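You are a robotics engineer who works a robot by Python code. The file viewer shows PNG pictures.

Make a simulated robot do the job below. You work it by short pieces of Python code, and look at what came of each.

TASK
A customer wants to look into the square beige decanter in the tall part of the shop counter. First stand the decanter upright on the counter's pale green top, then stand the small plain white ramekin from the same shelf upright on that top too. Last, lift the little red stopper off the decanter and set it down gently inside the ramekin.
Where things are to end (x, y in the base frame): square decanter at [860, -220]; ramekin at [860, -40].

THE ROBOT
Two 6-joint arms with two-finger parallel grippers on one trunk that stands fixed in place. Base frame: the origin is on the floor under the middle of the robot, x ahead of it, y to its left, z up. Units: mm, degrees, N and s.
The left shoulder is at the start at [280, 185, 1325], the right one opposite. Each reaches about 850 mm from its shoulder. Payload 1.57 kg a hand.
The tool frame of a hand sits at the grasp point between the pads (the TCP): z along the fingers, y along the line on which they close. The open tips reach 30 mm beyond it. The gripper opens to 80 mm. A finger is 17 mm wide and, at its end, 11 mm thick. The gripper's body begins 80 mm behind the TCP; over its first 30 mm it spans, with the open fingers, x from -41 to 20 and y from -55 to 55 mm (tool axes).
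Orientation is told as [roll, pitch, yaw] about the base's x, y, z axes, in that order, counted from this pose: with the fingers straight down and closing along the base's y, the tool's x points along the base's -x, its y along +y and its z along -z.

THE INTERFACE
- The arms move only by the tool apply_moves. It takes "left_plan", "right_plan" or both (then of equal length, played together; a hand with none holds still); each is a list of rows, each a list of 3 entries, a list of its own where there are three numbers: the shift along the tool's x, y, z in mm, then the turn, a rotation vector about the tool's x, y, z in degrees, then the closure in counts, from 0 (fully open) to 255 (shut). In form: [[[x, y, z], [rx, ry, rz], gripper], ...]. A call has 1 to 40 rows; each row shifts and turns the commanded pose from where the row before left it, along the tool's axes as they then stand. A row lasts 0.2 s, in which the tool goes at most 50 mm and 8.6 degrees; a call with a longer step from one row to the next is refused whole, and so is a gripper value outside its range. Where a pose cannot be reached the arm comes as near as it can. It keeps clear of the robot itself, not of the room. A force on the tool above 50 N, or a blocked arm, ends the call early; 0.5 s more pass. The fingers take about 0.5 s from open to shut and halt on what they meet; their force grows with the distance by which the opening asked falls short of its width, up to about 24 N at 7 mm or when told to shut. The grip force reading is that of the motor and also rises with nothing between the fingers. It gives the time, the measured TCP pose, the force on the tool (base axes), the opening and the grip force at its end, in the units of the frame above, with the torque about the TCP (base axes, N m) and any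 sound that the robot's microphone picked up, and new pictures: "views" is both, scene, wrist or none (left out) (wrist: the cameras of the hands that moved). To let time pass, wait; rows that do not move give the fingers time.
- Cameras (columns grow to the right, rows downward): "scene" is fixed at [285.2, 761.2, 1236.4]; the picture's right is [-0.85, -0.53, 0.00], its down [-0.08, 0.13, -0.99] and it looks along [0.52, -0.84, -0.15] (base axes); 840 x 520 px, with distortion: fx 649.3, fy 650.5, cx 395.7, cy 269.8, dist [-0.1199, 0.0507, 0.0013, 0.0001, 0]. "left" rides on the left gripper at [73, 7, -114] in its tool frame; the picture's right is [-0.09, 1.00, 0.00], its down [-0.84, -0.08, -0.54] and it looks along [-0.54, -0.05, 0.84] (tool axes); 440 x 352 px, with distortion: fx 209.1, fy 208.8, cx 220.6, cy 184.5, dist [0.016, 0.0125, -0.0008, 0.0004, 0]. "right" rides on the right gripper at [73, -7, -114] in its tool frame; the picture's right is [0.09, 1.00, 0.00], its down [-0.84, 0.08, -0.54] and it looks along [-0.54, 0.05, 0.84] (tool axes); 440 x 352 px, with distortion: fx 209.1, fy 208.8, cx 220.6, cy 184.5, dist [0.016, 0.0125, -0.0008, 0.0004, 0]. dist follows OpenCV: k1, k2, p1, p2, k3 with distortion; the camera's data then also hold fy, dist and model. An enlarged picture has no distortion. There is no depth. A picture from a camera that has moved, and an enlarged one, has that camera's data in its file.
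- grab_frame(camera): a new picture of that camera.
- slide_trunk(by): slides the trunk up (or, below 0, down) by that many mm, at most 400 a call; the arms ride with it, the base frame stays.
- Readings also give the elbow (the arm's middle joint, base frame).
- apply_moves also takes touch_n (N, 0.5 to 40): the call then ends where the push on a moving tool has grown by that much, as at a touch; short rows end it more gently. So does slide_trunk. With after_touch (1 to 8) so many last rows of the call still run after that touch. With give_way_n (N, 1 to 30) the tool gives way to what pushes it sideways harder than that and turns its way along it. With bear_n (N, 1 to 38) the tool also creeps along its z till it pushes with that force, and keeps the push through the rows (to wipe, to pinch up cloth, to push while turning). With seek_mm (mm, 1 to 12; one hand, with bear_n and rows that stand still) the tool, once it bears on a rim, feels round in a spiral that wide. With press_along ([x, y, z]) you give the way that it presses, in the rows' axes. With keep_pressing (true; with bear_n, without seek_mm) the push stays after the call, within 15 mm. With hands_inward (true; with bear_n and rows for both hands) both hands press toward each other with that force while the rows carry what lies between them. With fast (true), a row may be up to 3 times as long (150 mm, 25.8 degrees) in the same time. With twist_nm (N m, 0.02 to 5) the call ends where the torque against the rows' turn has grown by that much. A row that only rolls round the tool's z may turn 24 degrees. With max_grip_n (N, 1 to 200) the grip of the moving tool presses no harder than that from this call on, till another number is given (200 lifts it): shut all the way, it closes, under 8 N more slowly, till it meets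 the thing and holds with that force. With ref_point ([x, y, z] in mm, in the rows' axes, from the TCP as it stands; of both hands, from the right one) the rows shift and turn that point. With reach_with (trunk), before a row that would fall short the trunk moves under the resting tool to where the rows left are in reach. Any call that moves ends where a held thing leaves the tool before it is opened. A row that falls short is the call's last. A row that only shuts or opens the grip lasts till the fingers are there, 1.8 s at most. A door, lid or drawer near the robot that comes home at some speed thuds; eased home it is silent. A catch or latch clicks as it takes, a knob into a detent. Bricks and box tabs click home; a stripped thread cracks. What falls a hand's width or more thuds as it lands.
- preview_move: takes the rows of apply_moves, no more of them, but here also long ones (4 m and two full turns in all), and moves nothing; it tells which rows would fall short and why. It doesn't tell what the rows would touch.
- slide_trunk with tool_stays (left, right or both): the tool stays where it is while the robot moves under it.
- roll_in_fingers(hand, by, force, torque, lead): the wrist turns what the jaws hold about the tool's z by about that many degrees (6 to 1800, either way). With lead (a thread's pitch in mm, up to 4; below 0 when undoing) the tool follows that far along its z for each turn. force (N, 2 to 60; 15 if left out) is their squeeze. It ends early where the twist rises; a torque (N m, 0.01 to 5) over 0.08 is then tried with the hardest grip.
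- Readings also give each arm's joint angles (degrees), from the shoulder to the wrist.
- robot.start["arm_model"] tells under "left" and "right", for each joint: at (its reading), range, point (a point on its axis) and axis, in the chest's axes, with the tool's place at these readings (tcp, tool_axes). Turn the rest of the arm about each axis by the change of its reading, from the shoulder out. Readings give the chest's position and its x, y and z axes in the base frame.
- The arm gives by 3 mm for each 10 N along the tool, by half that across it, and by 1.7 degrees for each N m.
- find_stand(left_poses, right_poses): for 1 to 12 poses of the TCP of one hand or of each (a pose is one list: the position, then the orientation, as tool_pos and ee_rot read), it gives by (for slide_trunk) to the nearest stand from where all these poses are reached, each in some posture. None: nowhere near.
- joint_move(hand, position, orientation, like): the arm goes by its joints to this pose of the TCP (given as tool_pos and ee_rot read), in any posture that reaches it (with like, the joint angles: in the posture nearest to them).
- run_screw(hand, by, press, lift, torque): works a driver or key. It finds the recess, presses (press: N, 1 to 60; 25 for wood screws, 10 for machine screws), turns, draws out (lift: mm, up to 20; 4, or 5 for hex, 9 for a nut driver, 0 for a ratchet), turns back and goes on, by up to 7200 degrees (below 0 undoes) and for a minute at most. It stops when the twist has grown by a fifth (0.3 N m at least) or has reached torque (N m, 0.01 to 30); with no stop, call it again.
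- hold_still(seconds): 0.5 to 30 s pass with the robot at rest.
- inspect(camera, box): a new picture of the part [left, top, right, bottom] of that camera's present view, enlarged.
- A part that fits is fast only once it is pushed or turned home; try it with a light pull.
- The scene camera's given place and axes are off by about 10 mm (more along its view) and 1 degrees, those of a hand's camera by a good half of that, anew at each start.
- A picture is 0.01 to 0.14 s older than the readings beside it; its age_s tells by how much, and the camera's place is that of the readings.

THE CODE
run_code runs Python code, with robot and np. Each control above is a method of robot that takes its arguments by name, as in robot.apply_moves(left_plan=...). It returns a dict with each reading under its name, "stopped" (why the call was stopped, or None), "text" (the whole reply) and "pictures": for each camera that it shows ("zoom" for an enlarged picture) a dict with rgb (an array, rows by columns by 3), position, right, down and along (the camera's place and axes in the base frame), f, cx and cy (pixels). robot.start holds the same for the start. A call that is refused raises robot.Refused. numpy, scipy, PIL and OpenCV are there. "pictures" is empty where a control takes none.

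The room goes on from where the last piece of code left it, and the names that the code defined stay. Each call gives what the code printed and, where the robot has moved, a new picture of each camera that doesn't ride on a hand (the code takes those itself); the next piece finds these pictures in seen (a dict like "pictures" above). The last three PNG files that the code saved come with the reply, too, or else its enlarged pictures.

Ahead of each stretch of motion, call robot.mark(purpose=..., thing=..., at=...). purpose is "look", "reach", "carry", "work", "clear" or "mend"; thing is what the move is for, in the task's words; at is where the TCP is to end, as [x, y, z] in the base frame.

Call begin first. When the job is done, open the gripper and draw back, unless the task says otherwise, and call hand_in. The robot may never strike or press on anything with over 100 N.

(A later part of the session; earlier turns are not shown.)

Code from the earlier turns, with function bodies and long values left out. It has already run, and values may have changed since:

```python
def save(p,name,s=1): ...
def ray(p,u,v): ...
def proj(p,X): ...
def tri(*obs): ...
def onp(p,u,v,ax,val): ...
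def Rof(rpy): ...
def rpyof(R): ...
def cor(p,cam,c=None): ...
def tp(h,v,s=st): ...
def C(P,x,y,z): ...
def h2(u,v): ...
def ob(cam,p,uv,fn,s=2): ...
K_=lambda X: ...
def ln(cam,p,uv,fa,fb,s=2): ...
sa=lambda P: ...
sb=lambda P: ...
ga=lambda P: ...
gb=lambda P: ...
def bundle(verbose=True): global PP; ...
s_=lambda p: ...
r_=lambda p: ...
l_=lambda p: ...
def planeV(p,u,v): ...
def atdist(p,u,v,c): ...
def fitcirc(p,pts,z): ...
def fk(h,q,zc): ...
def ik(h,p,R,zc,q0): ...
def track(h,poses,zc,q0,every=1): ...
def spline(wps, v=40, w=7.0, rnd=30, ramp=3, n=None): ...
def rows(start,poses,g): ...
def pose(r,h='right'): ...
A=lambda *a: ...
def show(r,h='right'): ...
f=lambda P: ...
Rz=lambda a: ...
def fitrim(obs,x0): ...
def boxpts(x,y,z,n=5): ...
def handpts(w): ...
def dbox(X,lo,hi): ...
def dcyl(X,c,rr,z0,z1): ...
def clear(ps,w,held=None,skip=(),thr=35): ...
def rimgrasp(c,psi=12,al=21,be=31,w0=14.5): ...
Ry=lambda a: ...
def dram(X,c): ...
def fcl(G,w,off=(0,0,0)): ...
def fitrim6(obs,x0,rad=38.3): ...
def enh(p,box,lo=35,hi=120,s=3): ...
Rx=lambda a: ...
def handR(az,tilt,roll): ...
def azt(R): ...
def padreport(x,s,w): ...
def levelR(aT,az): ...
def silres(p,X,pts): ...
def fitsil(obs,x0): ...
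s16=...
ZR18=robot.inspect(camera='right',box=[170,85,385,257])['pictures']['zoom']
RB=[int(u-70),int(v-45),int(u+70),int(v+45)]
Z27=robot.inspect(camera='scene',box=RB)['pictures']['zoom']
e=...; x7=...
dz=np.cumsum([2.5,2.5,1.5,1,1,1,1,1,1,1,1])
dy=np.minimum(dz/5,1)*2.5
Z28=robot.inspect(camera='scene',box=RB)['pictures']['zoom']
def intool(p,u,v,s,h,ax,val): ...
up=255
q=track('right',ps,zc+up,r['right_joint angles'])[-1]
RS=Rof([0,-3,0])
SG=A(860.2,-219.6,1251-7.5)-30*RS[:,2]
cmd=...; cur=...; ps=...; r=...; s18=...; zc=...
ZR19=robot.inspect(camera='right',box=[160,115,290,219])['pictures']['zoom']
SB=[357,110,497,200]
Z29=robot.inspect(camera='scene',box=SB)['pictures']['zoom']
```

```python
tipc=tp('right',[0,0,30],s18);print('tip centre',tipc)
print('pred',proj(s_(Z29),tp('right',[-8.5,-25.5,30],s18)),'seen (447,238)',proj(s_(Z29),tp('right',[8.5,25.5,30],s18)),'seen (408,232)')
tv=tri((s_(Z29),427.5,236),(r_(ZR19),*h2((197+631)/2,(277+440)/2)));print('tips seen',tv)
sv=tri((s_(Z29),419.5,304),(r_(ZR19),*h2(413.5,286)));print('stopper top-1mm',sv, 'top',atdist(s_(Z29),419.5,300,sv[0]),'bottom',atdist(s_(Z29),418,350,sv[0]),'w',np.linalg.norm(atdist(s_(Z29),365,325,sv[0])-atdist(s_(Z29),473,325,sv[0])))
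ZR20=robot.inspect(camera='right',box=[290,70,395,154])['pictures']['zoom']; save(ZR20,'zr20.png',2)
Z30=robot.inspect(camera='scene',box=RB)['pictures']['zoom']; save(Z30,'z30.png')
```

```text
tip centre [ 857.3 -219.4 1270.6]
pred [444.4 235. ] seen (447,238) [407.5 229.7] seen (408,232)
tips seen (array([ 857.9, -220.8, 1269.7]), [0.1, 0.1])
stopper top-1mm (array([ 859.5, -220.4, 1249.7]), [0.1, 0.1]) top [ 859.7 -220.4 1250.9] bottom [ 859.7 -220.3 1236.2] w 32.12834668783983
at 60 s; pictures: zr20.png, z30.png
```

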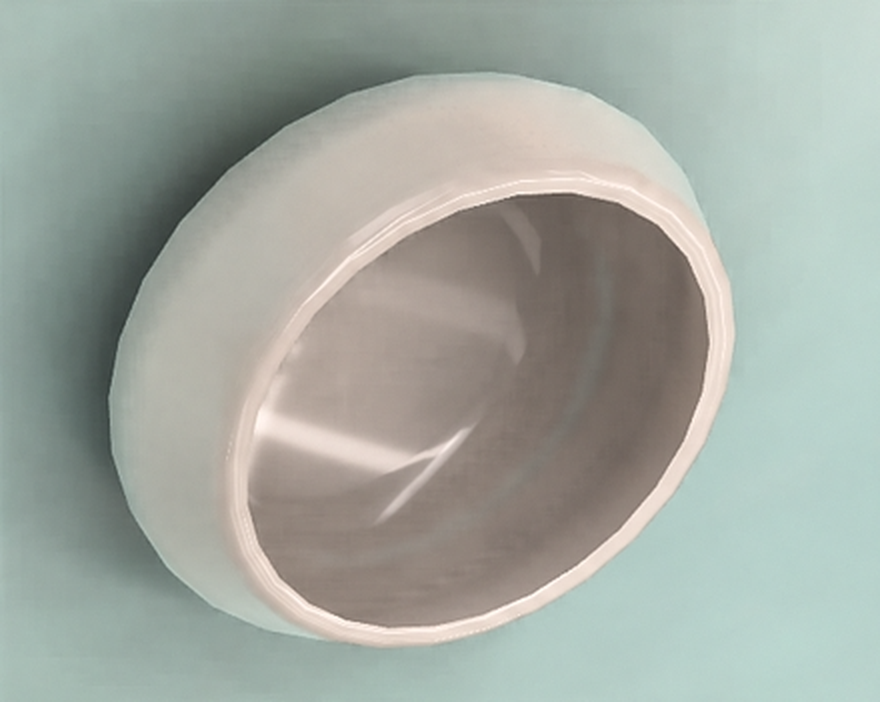

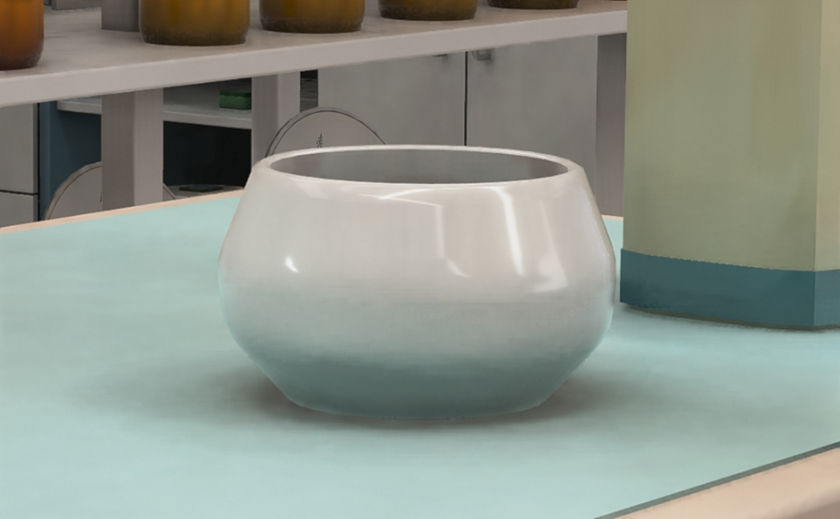

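```python
RF,e=fitrim([(s_(Z30),[(269,166),(569,168),(419,150),(419,184),(320,153),(320,178),(520,180),(520,155)]),(r_(ZR20),[h2(*a) for a in [(247,490),(705,330),(550,193),(400,627),(350,277),(640,497),(290,592),(680,240)]])],[860,-40,1106,38.3]);print('ramekin',RF,e)
cur=pose(r)
ps=spline([cur,(cur[0]+A(1.6,.4,-26.8),cur[1])],v=10,ramp=2)
plan=rows(cur,ps,np.linspace(100,125,len(ps)))+[[[0,0,0],[0,0,0],255],[[0,0,0],[0,0,0],255]]
r=robot.apply_moves(right_plan=plan,max_grip_n=12);show(r);cmd=ps[-1];s19=r
Z31=robot.inspect(camera='scene',box=SB)['pictures']['zoom']; save(Z31,'z31.png')
if 29<r['right_grip_width']<33.5 and not r['stopped']:
    robot.mark(purpose='carry',thing='little red stopper',at=[860,-40,1100])
    ps=[(cmd[0]+A(0,0,d),cmd[1]) for d in np.cumsum([2,4,5,5,5,5,4])]
    r=robot.apply_moves(right_plan=rows(cmd,ps,255),touch_n=3.5);show(r);cmd=ps[-1];s20=r
Z32=robot.inspect(camera='scene',box=SB)['pictures']['zoom']; save(Z32,'z32.png')
ZR21=robot.inspect(camera='right',box=[160,115,290,219])['pictures']['zoom']; save(ZR21,'zr21.png',2)
```

```text
ramekin [ 860.5  -37.7 1106.1   38.4] 2.7970058712951538
{'stopped': None, 'time_s': 61.9, 'right_tool_pos': [858.6, -219.5, 1273.0], 'right_ee_rot': [0.2, -2.7, 0.1], 'right_ft_force': [-1.8, 0.0, 1.1], 'right_torque': [0.03, 0.04, -0.01], 'right_grip_width': 30.9, 'right_grip_force': 10.8, 'right_joint angles': [3.5, 50.4, 0.0, 43.7, 0.3, 83.2, -3.7], 'chest position': [280.0, 0.0, 1301.5]}
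{'stopped': None, 'time_s': 63.9, 'right_tool_pos': [859.2, -219.7, 1303.1], 'right_ee_rot': [0.2, -2.7, 0.1], 'right_ft_force': [-0.2, -0.3, 0.8], 'right_torque': [0.0, 0.04, 0.0], 'right_grip_width': 30.9, 'right_grip_force': 10.4, 'right_joint angles': [3.5, 51.9, 0.0, 34.9, 0.2, 90.5, -3.7], 'chest position': [280.0, 0.0, 1301.5]}
at 64 s; pictures: scene, z31.png, z32.png, zr21.png
```

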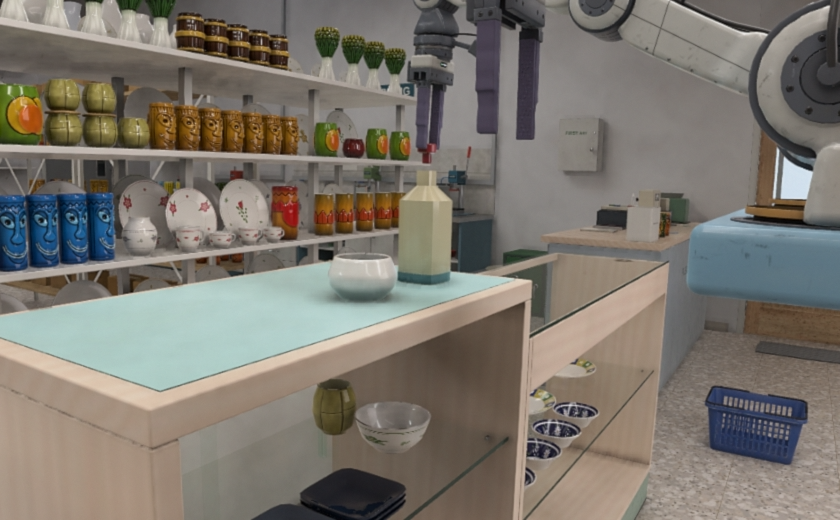

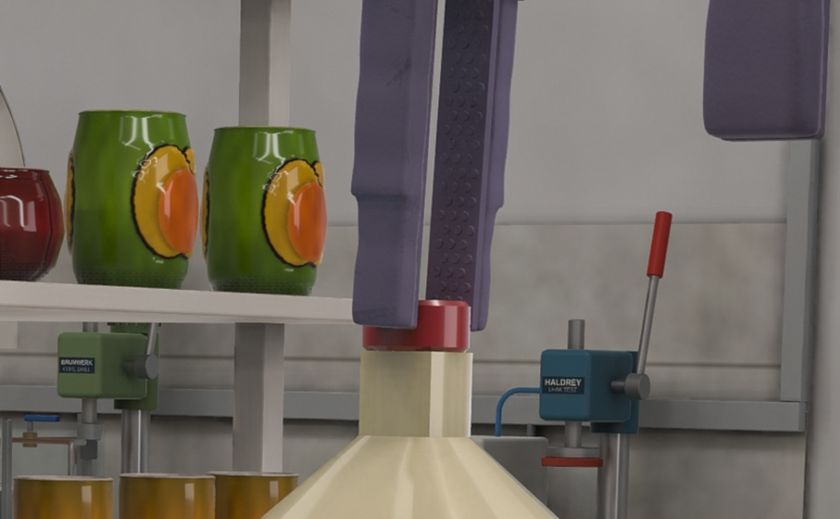

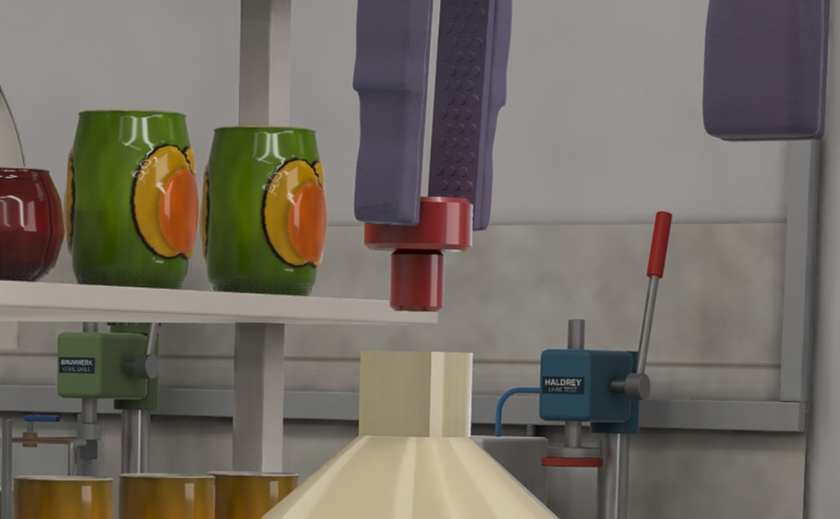

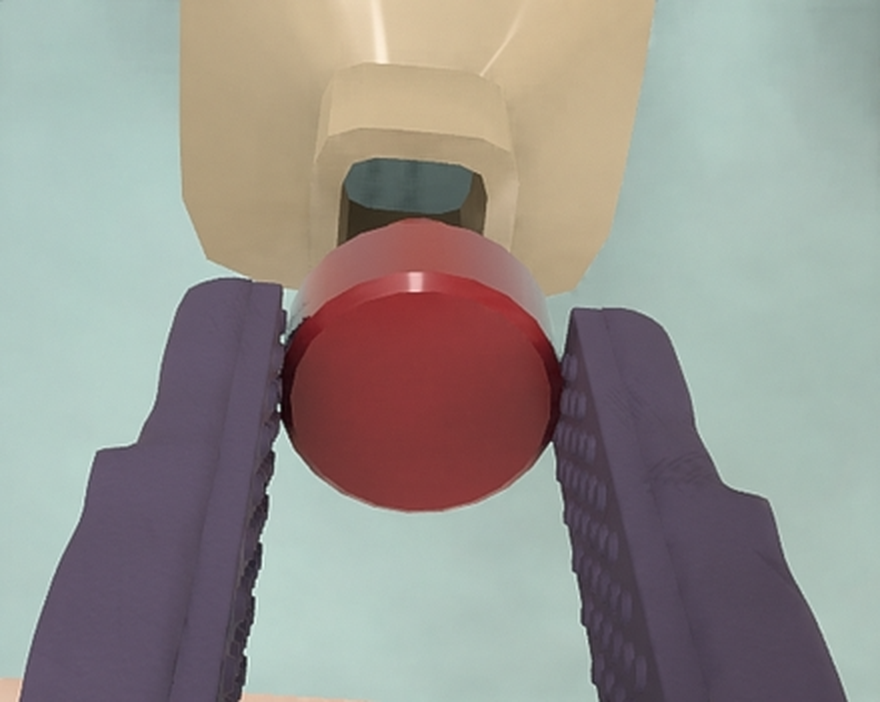

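```python
cur=(pose(r)[0]+A(-.5,0,0),pose(r)[1])
RD=Rof([0,-1.7,0]);T1=A(RF[0]-.5,RF[1]+.5,1115)-30*RD[:,2]
ps=spline([cur,(A(859,-165,1303),cur[1]),(A(T1[0],T1[1]-6,1195),RD),(T1,RD)],v=32,w=5,rnd=25)
heldS=np.vstack([boxpts((-16,16),(-16,16),(22,37)),boxpts((-8,8),(-8,8),(37,55))])
track('right',ps,zc,r['right_joint angles'],2);clear(ps,31,heldS)
plan=rows(cur,ps,255);pv=robot.preview_move(right_plan=plan)['text'];print(pv)
if pv.startswith('every'):
    robot.mark(purpose='carry',thing='little red stopper',at=[float(T1[0]),float(T1[1]),1107])
    r=robot.apply_moves(right_plan=plan);show(r);cmd=ps[-1];s21=r
ZR22=robot.inspect(camera='right',box=[140,95,305,227])['pictures']['zoom']; save(ZR22,'zr22.png',2)
RB2=[RB[0],RB[1]-15,RB[2],RB[3]-15]
Z33=robot.inspect(camera='scene',box=RB2)['pictures']['zoom']; save(Z33,'z33.png')
```

```text
0 [ 858.7 -212.3 1303.1] q [ 2.8 51.6  0.  35.6  0.3 90.2 -2.9] err 0.0 margin 24.8 wrist [ 848.1 -213.  1527.8]
2 [ 859.  -167.1 1298.8] q [-1.7 51.3  0.  37.   0.1 89.   1.6] err 0.0 margin 26.0 wrist [ 848.5 -167.8 1523.6]
4 [ 859.1 -117.6 1261. ] q [-6.7 51.9  0.  43.2 -0.2 82.6  6.6] err 0.0 margin 32.4 wrist [ 849.9 -118.  1485.8]
6 [ 859.1  -69.9 1218.7] q [-11.4  55.2   0.   45.   -0.3  77.9  11.4] err 0.0 margin 37.1 wrist [ 851.5  -70.  1443.6]
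8 [ 859.2  -40.2 1170.3] q [-14.2  59.2   0.   46.5  -0.4  72.7  14.3] err 0.0 margin 42.3 wrist [ 852.4  -40.1 1395.2]
10 [ 859.2  -37.2 1145. ] q [-14.5  60.8   0.   48.2  -0.5  69.4  14.6] err 0.0 margin 45.6 wrist [ 852.4  -37.1 1369.9]
{('finger', 'dec'): (20.1, 2), ('held', 'dec'): (-3.3, 0)}
every row is in reach
{'stopped': None, 'time_s': 66.6, 'right_tool_pos': [860.4, -37.1, 1145.6], 'right_ee_rot': [0.2, -1.8, 0.2], 'right_ft_force': [1.1, 0.0, -0.4], 'right_torque': [-0.01, 0.02, 0.0], 'right_grip_width': 30.9, 'right_grip_force': 10.8, 'right_joint angles': [-14.4, 60.8, 0.0, 48.0, -0.3, 69.4, 14.4], 'chest position': [280.0, 0.0, 1301.5]}
at 67 s; pictures: scene, zr22.png, z33.png
```

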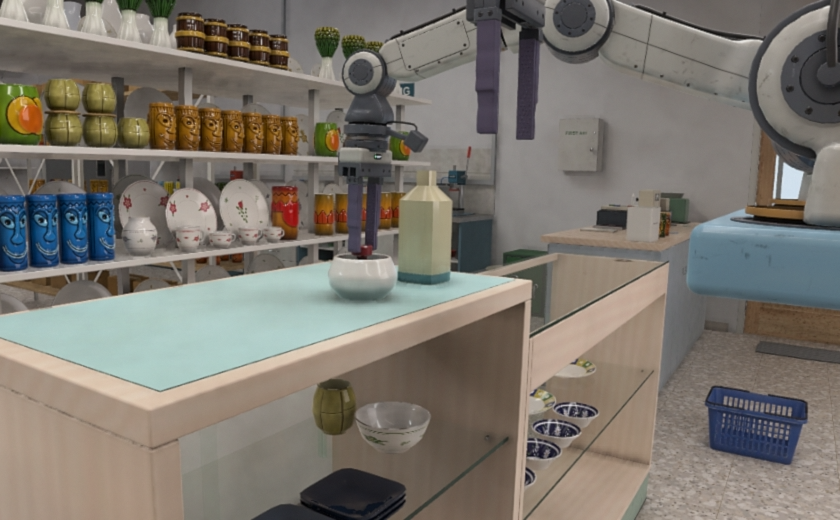

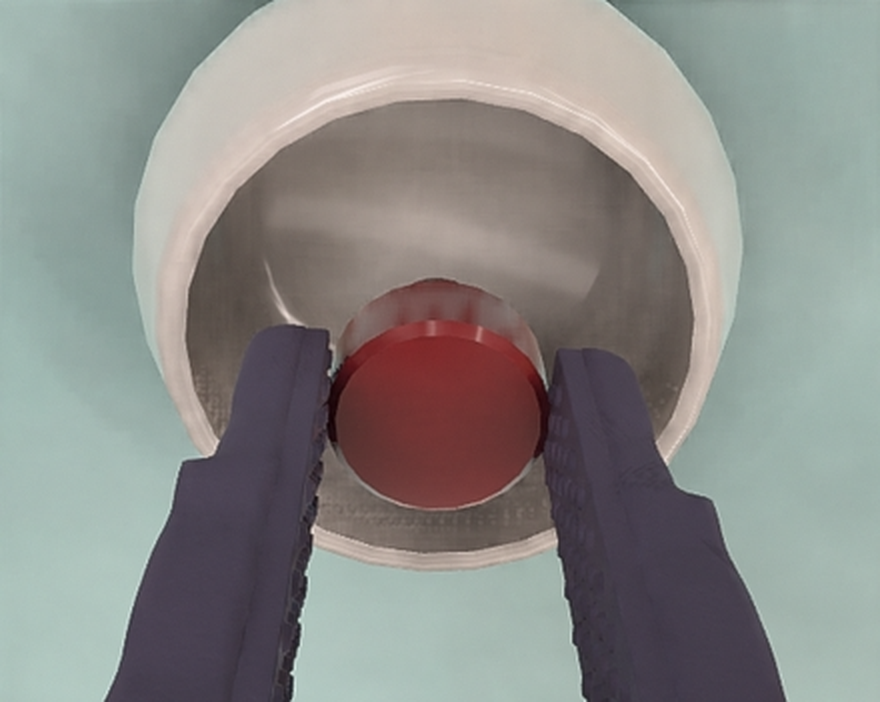

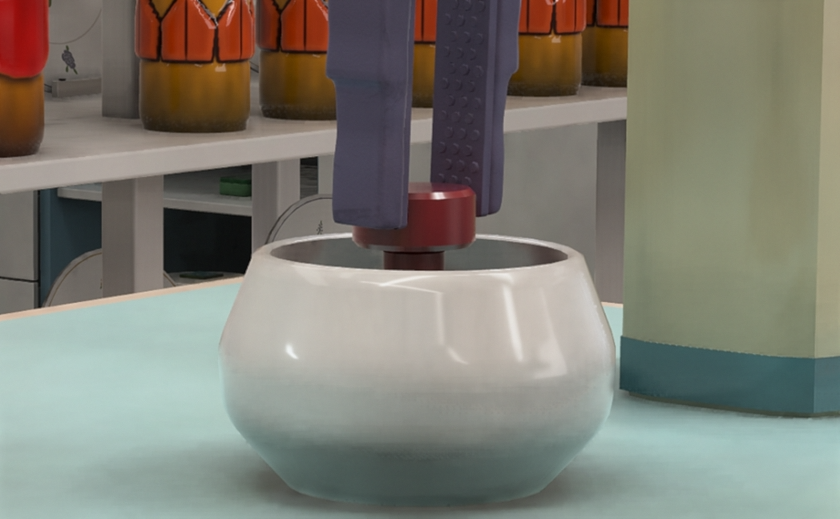

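```python
RF2,e=fitrim([(s_(Z33),[(269,254),(569,256),(320,241),(320,266),(520,268),(520,243),(419,271)]),(r_(ZR22),[h2(*a) for a in [(186,310),(694,330),(440,99),(440,553),(250,178),(630,174),(205,420),(675,420)]])],[860,-40,1106,38.3]);print('ramekin',RF2,e)
sv=tri((s_(Z33),418,193),(r_(ZR22),*h2(440,414)));print('fingers/stopper',sv)
off=RF2[:2]-sv[0][:2];print('offset',off)
off=np.clip(off,-2,2)
dz=np.cumsum([3,3,2.5,2,2,2,2.5,2.5,2.5,2.5,2,2,2,1.5,1.5,1.5,1.2,1.2,1,1,1,1,1,1,1,1,1]);print(dz[-1])
ps=[(cmd[0]+np.r_[off*min(1,d/6),-d],cmd[1]) for d in dz]
r=robot.apply_moves(right_plan=rows(cmd,ps,255),touch_n=2);show(r);s22=r
ZR23=robot.inspect(camera='right',box=[130,110,315,258])['pictures']['zoom']; save(ZR23,'zr23.png',2)
Z34=robot.inspect(camera='scene',box=RB2)['pictures']['zoom']; save(Z34,'z34.png')
```

```text
ramekin [ 859.2  -37.4 1105.9   38.4] 3.102180499667206
fingers/stopper (array([ 860. ,  -37.5, 1121.3]), [0.5, 0.5])
offset [-0.8  0.1]
46.400000000000006
{'stopped': "stopped in row 20 (right hand): the force on the tool changed by as much as was asked; the commanded pose now lies on the row's line, as far along as the tool got", 'time_s': 71.1, 'right_tool_pos': [859.9, -37.6, 1108.7], 'right_ee_rot': [0.2, -1.9, 0.2], 'right_ft_force': [-0.3, -0.1, 0.7], 'right_torque': [-0.04, -0.07, -0.03], 'right_grip_width': 30.9, 'right_grip_force': 10.7, 'right_joint angles': [-14.5, 63.3, 0.0, 50.2, -0.3, 64.6, 14.5], 'chest position': [280.0, 0.0, 1301.5]}
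at 71 s; pictures: scene, zr23.png, z34.png
```

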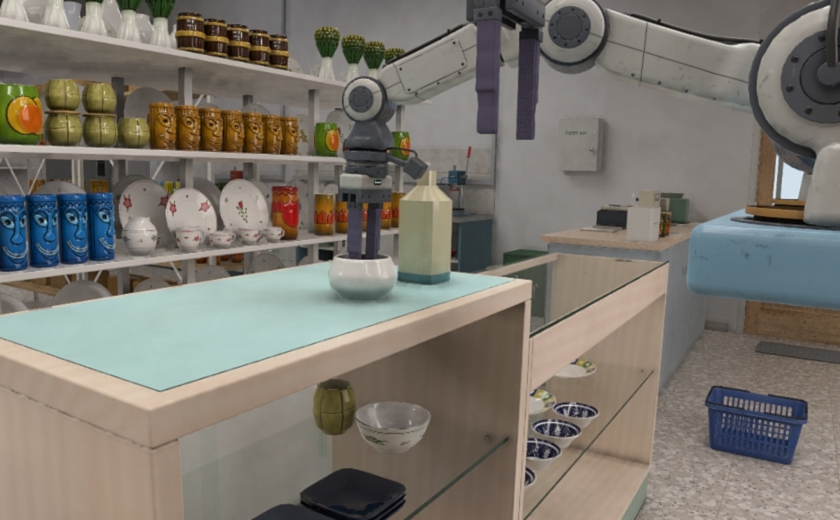

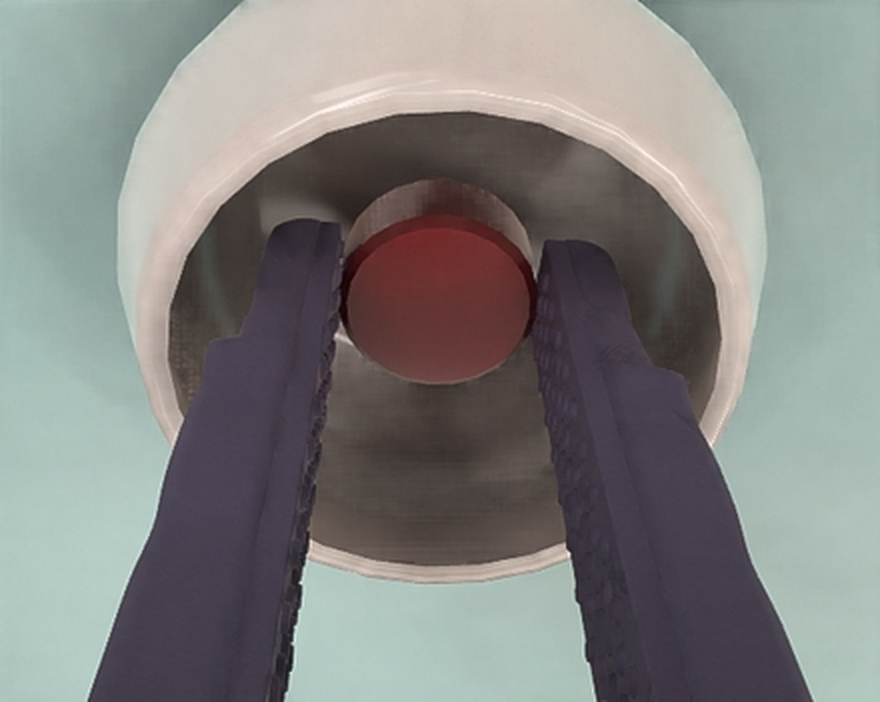

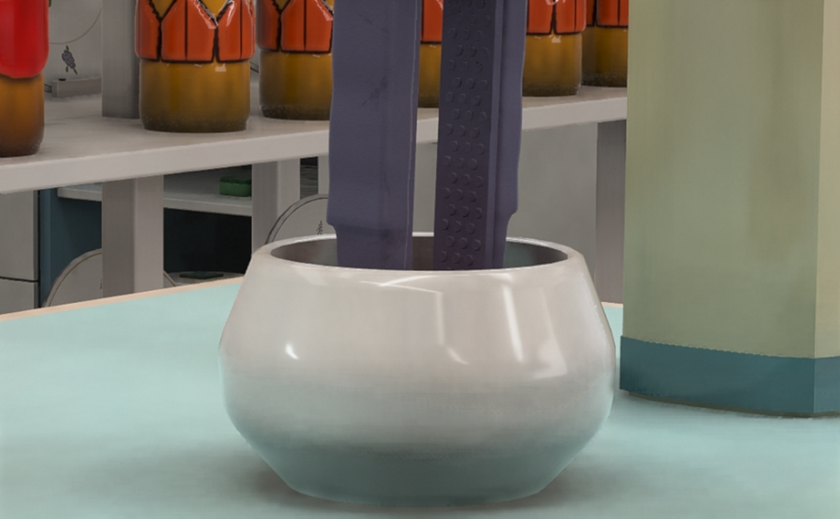

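```python
robot.mark(purpose='clear',thing='little red stopper',at=[790,-45,1260])
cur=pose(r)
ps=[(cur[0]+A(0,0,d),cur[1]) for d in np.cumsum([2,4,6,10,12,8])]
r=robot.apply_moves(right_plan=[[[0,0,0],[0,0,0],144],[[0,0,0],[0,0,0],144]]);show(r)
if r['right_grip_width']>33:
    r=robot.apply_moves(right_plan=rows(cur,ps,144),touch_n=2);show(r);cmd=ps[-1];s23=r
ZR24=robot.inspect(camera='right',box=[140,85,305,217])['pictures']['zoom']; save(ZR24,'zr24.png',2)
Z35=robot.inspect(camera='scene',box=RB2)['pictures']['zoom']; save(Z35,'z35.png')
```

```text
{'stopped': None, 'time_s': 71.6, 'right_tool_pos': [858.8, -36.4, 1108.1], 'right_ee_rot': [0.2, -1.9, 0.2], 'right_ft_force': [-0.4, 0.1, -0.4], 'right_torque': [0.04, 0.01, 0.01], 'right_grip_width': 34.9, 'right_grip_force': 0.0, 'right_joint angles': [-14.4, 63.1, 0.0, 50.7, -0.3, 64.3, 14.5], 'chest position': [280.0, 0.0, 1301.5]}
{'stopped': None, 'time_s': 73.9, 'right_tool_pos': [859.4, -37.3, 1150.9], 'right_ee_rot': [0.2, -1.9, 0.2], 'right_ft_force': [0.7, 0.5, 0.2], 'right_torque': [0.01, 0.0, 0.01], 'right_grip_width': 34.9, 'right_grip_force': 0.1, 'right_joint angles': [-14.4, 60.2, 0.0, 48.3, -0.3, 69.6, 14.4], 'chest position': [280.0, 0.0, 1301.5]}
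at 74 s; pictures: scene, zr24.png, z35.png
```

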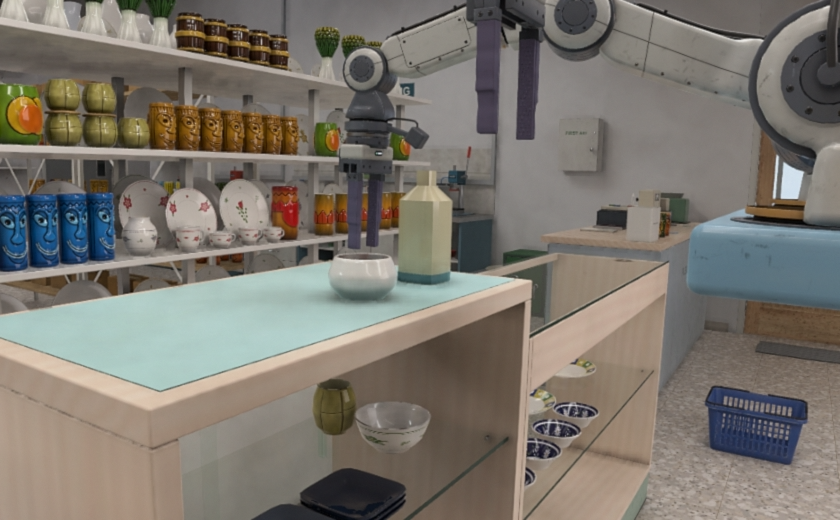

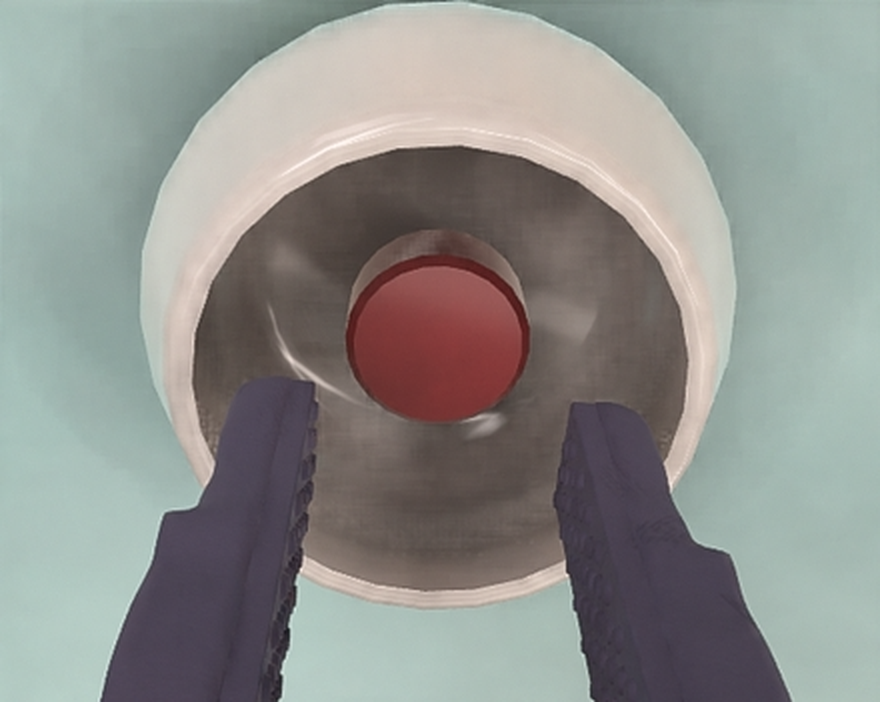

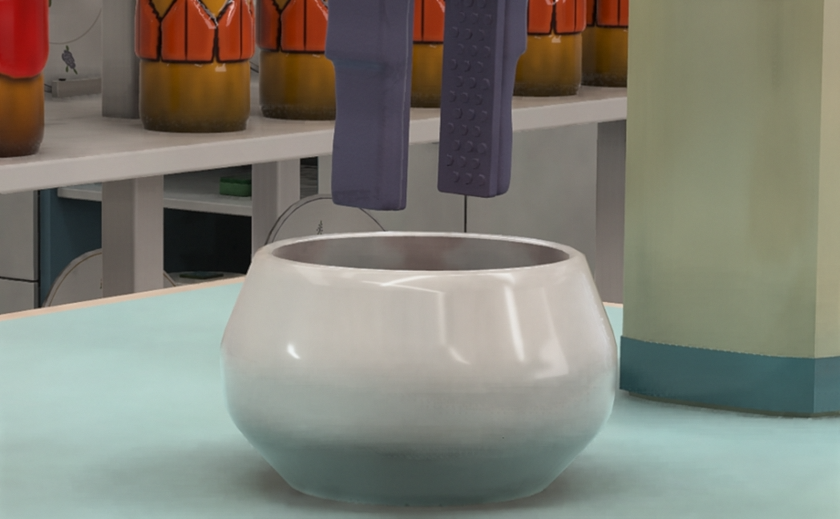

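```python
E=A(740,-45,1275)
robot.mark(purpose='clear',thing='little red stopper',at=[740,-45,1275])
ps=spline([cmd,(cmd[0]+A(-12,0,35),cmd[1]),(E,cmd[1])],v=38,rnd=20,ramp=2)
r=robot.apply_moves(right_plan=rows(cmd,ps,np.linspace(135,0,len(ps))),views='wrist');show(r)
R25=r['pictures']['right'];save(R25,'r25.png',2)
Z36=robot.inspect(camera='scene',box=[260,300,560,520])['pictures']['zoom']; save(Z36,'z36.png')
Z37=robot.inspect(camera='scene',box=[290,150,530,310])['pictures']['zoom']; save(Z37,'z37.png')
```

```text
{'stopped': None, 'time_s': 75.9, 'right_tool_pos': [739.1, -43.3, 1275.4], 'right_ee_rot': [0.0, -2.0, 0.1], 'right_ft_force': [-1.3, 0.2, -0.2], 'right_torque': [0.0, -0.01, -0.04], 'right_grip_width': 80.0, 'right_grip_force': 0.0, 'right_joint angles': [-17.4, 28.6, 0.0, 82.9, -0.7, 66.6, 17.5], 'chest position': [280.0, 0.0, 1301.5]}
at 76 s; pictures: scene, r25.png, z36.png, z37.png
```

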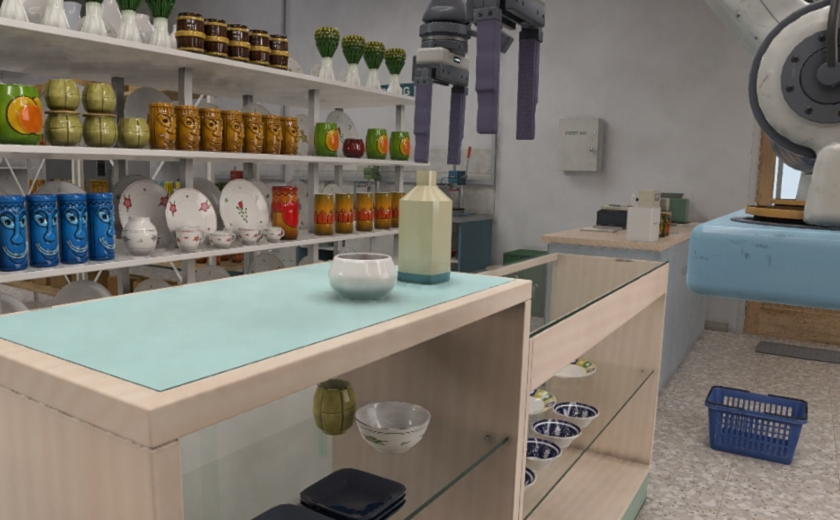

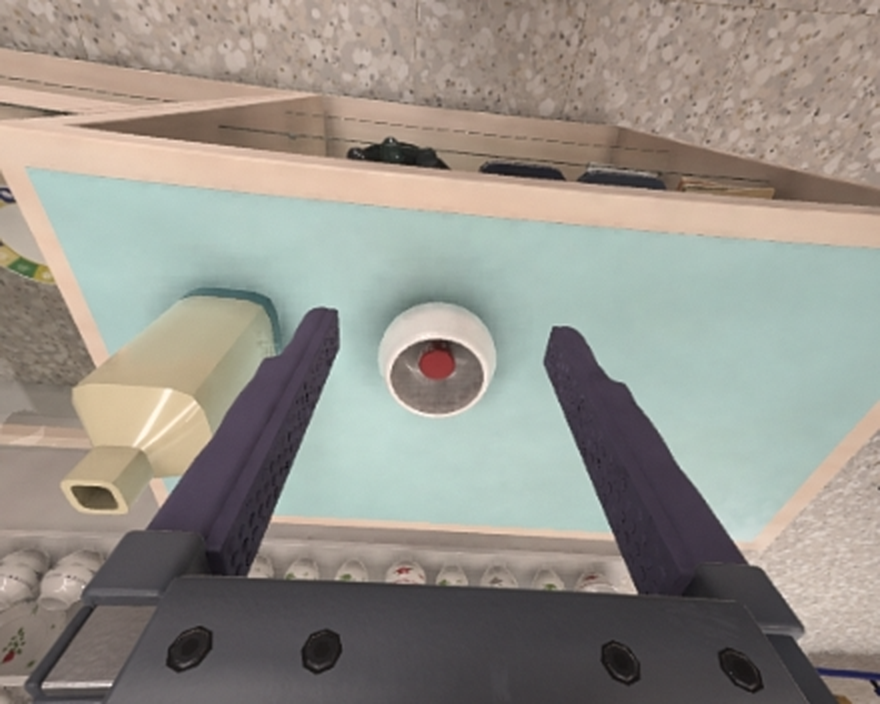

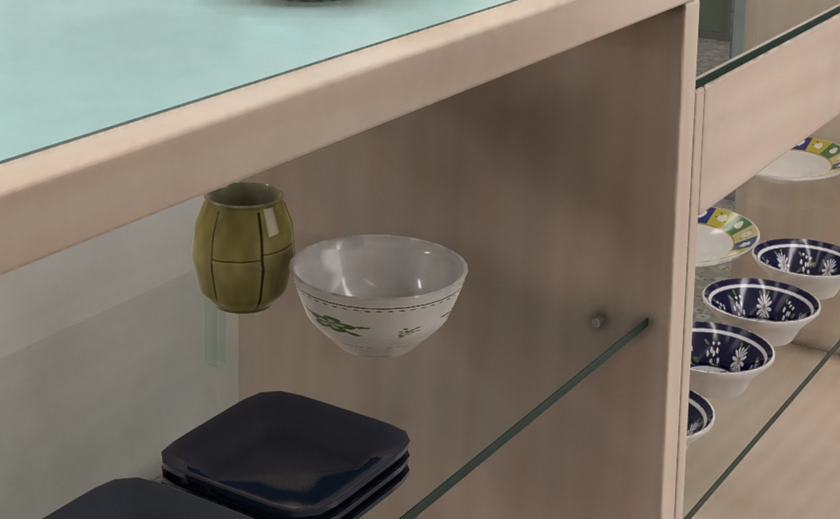

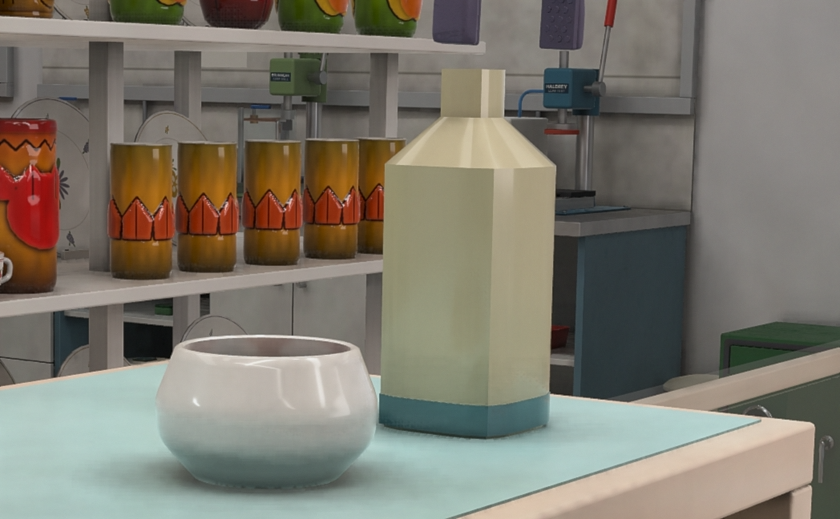

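Request:
hand_in()

```text
Handed in.
```

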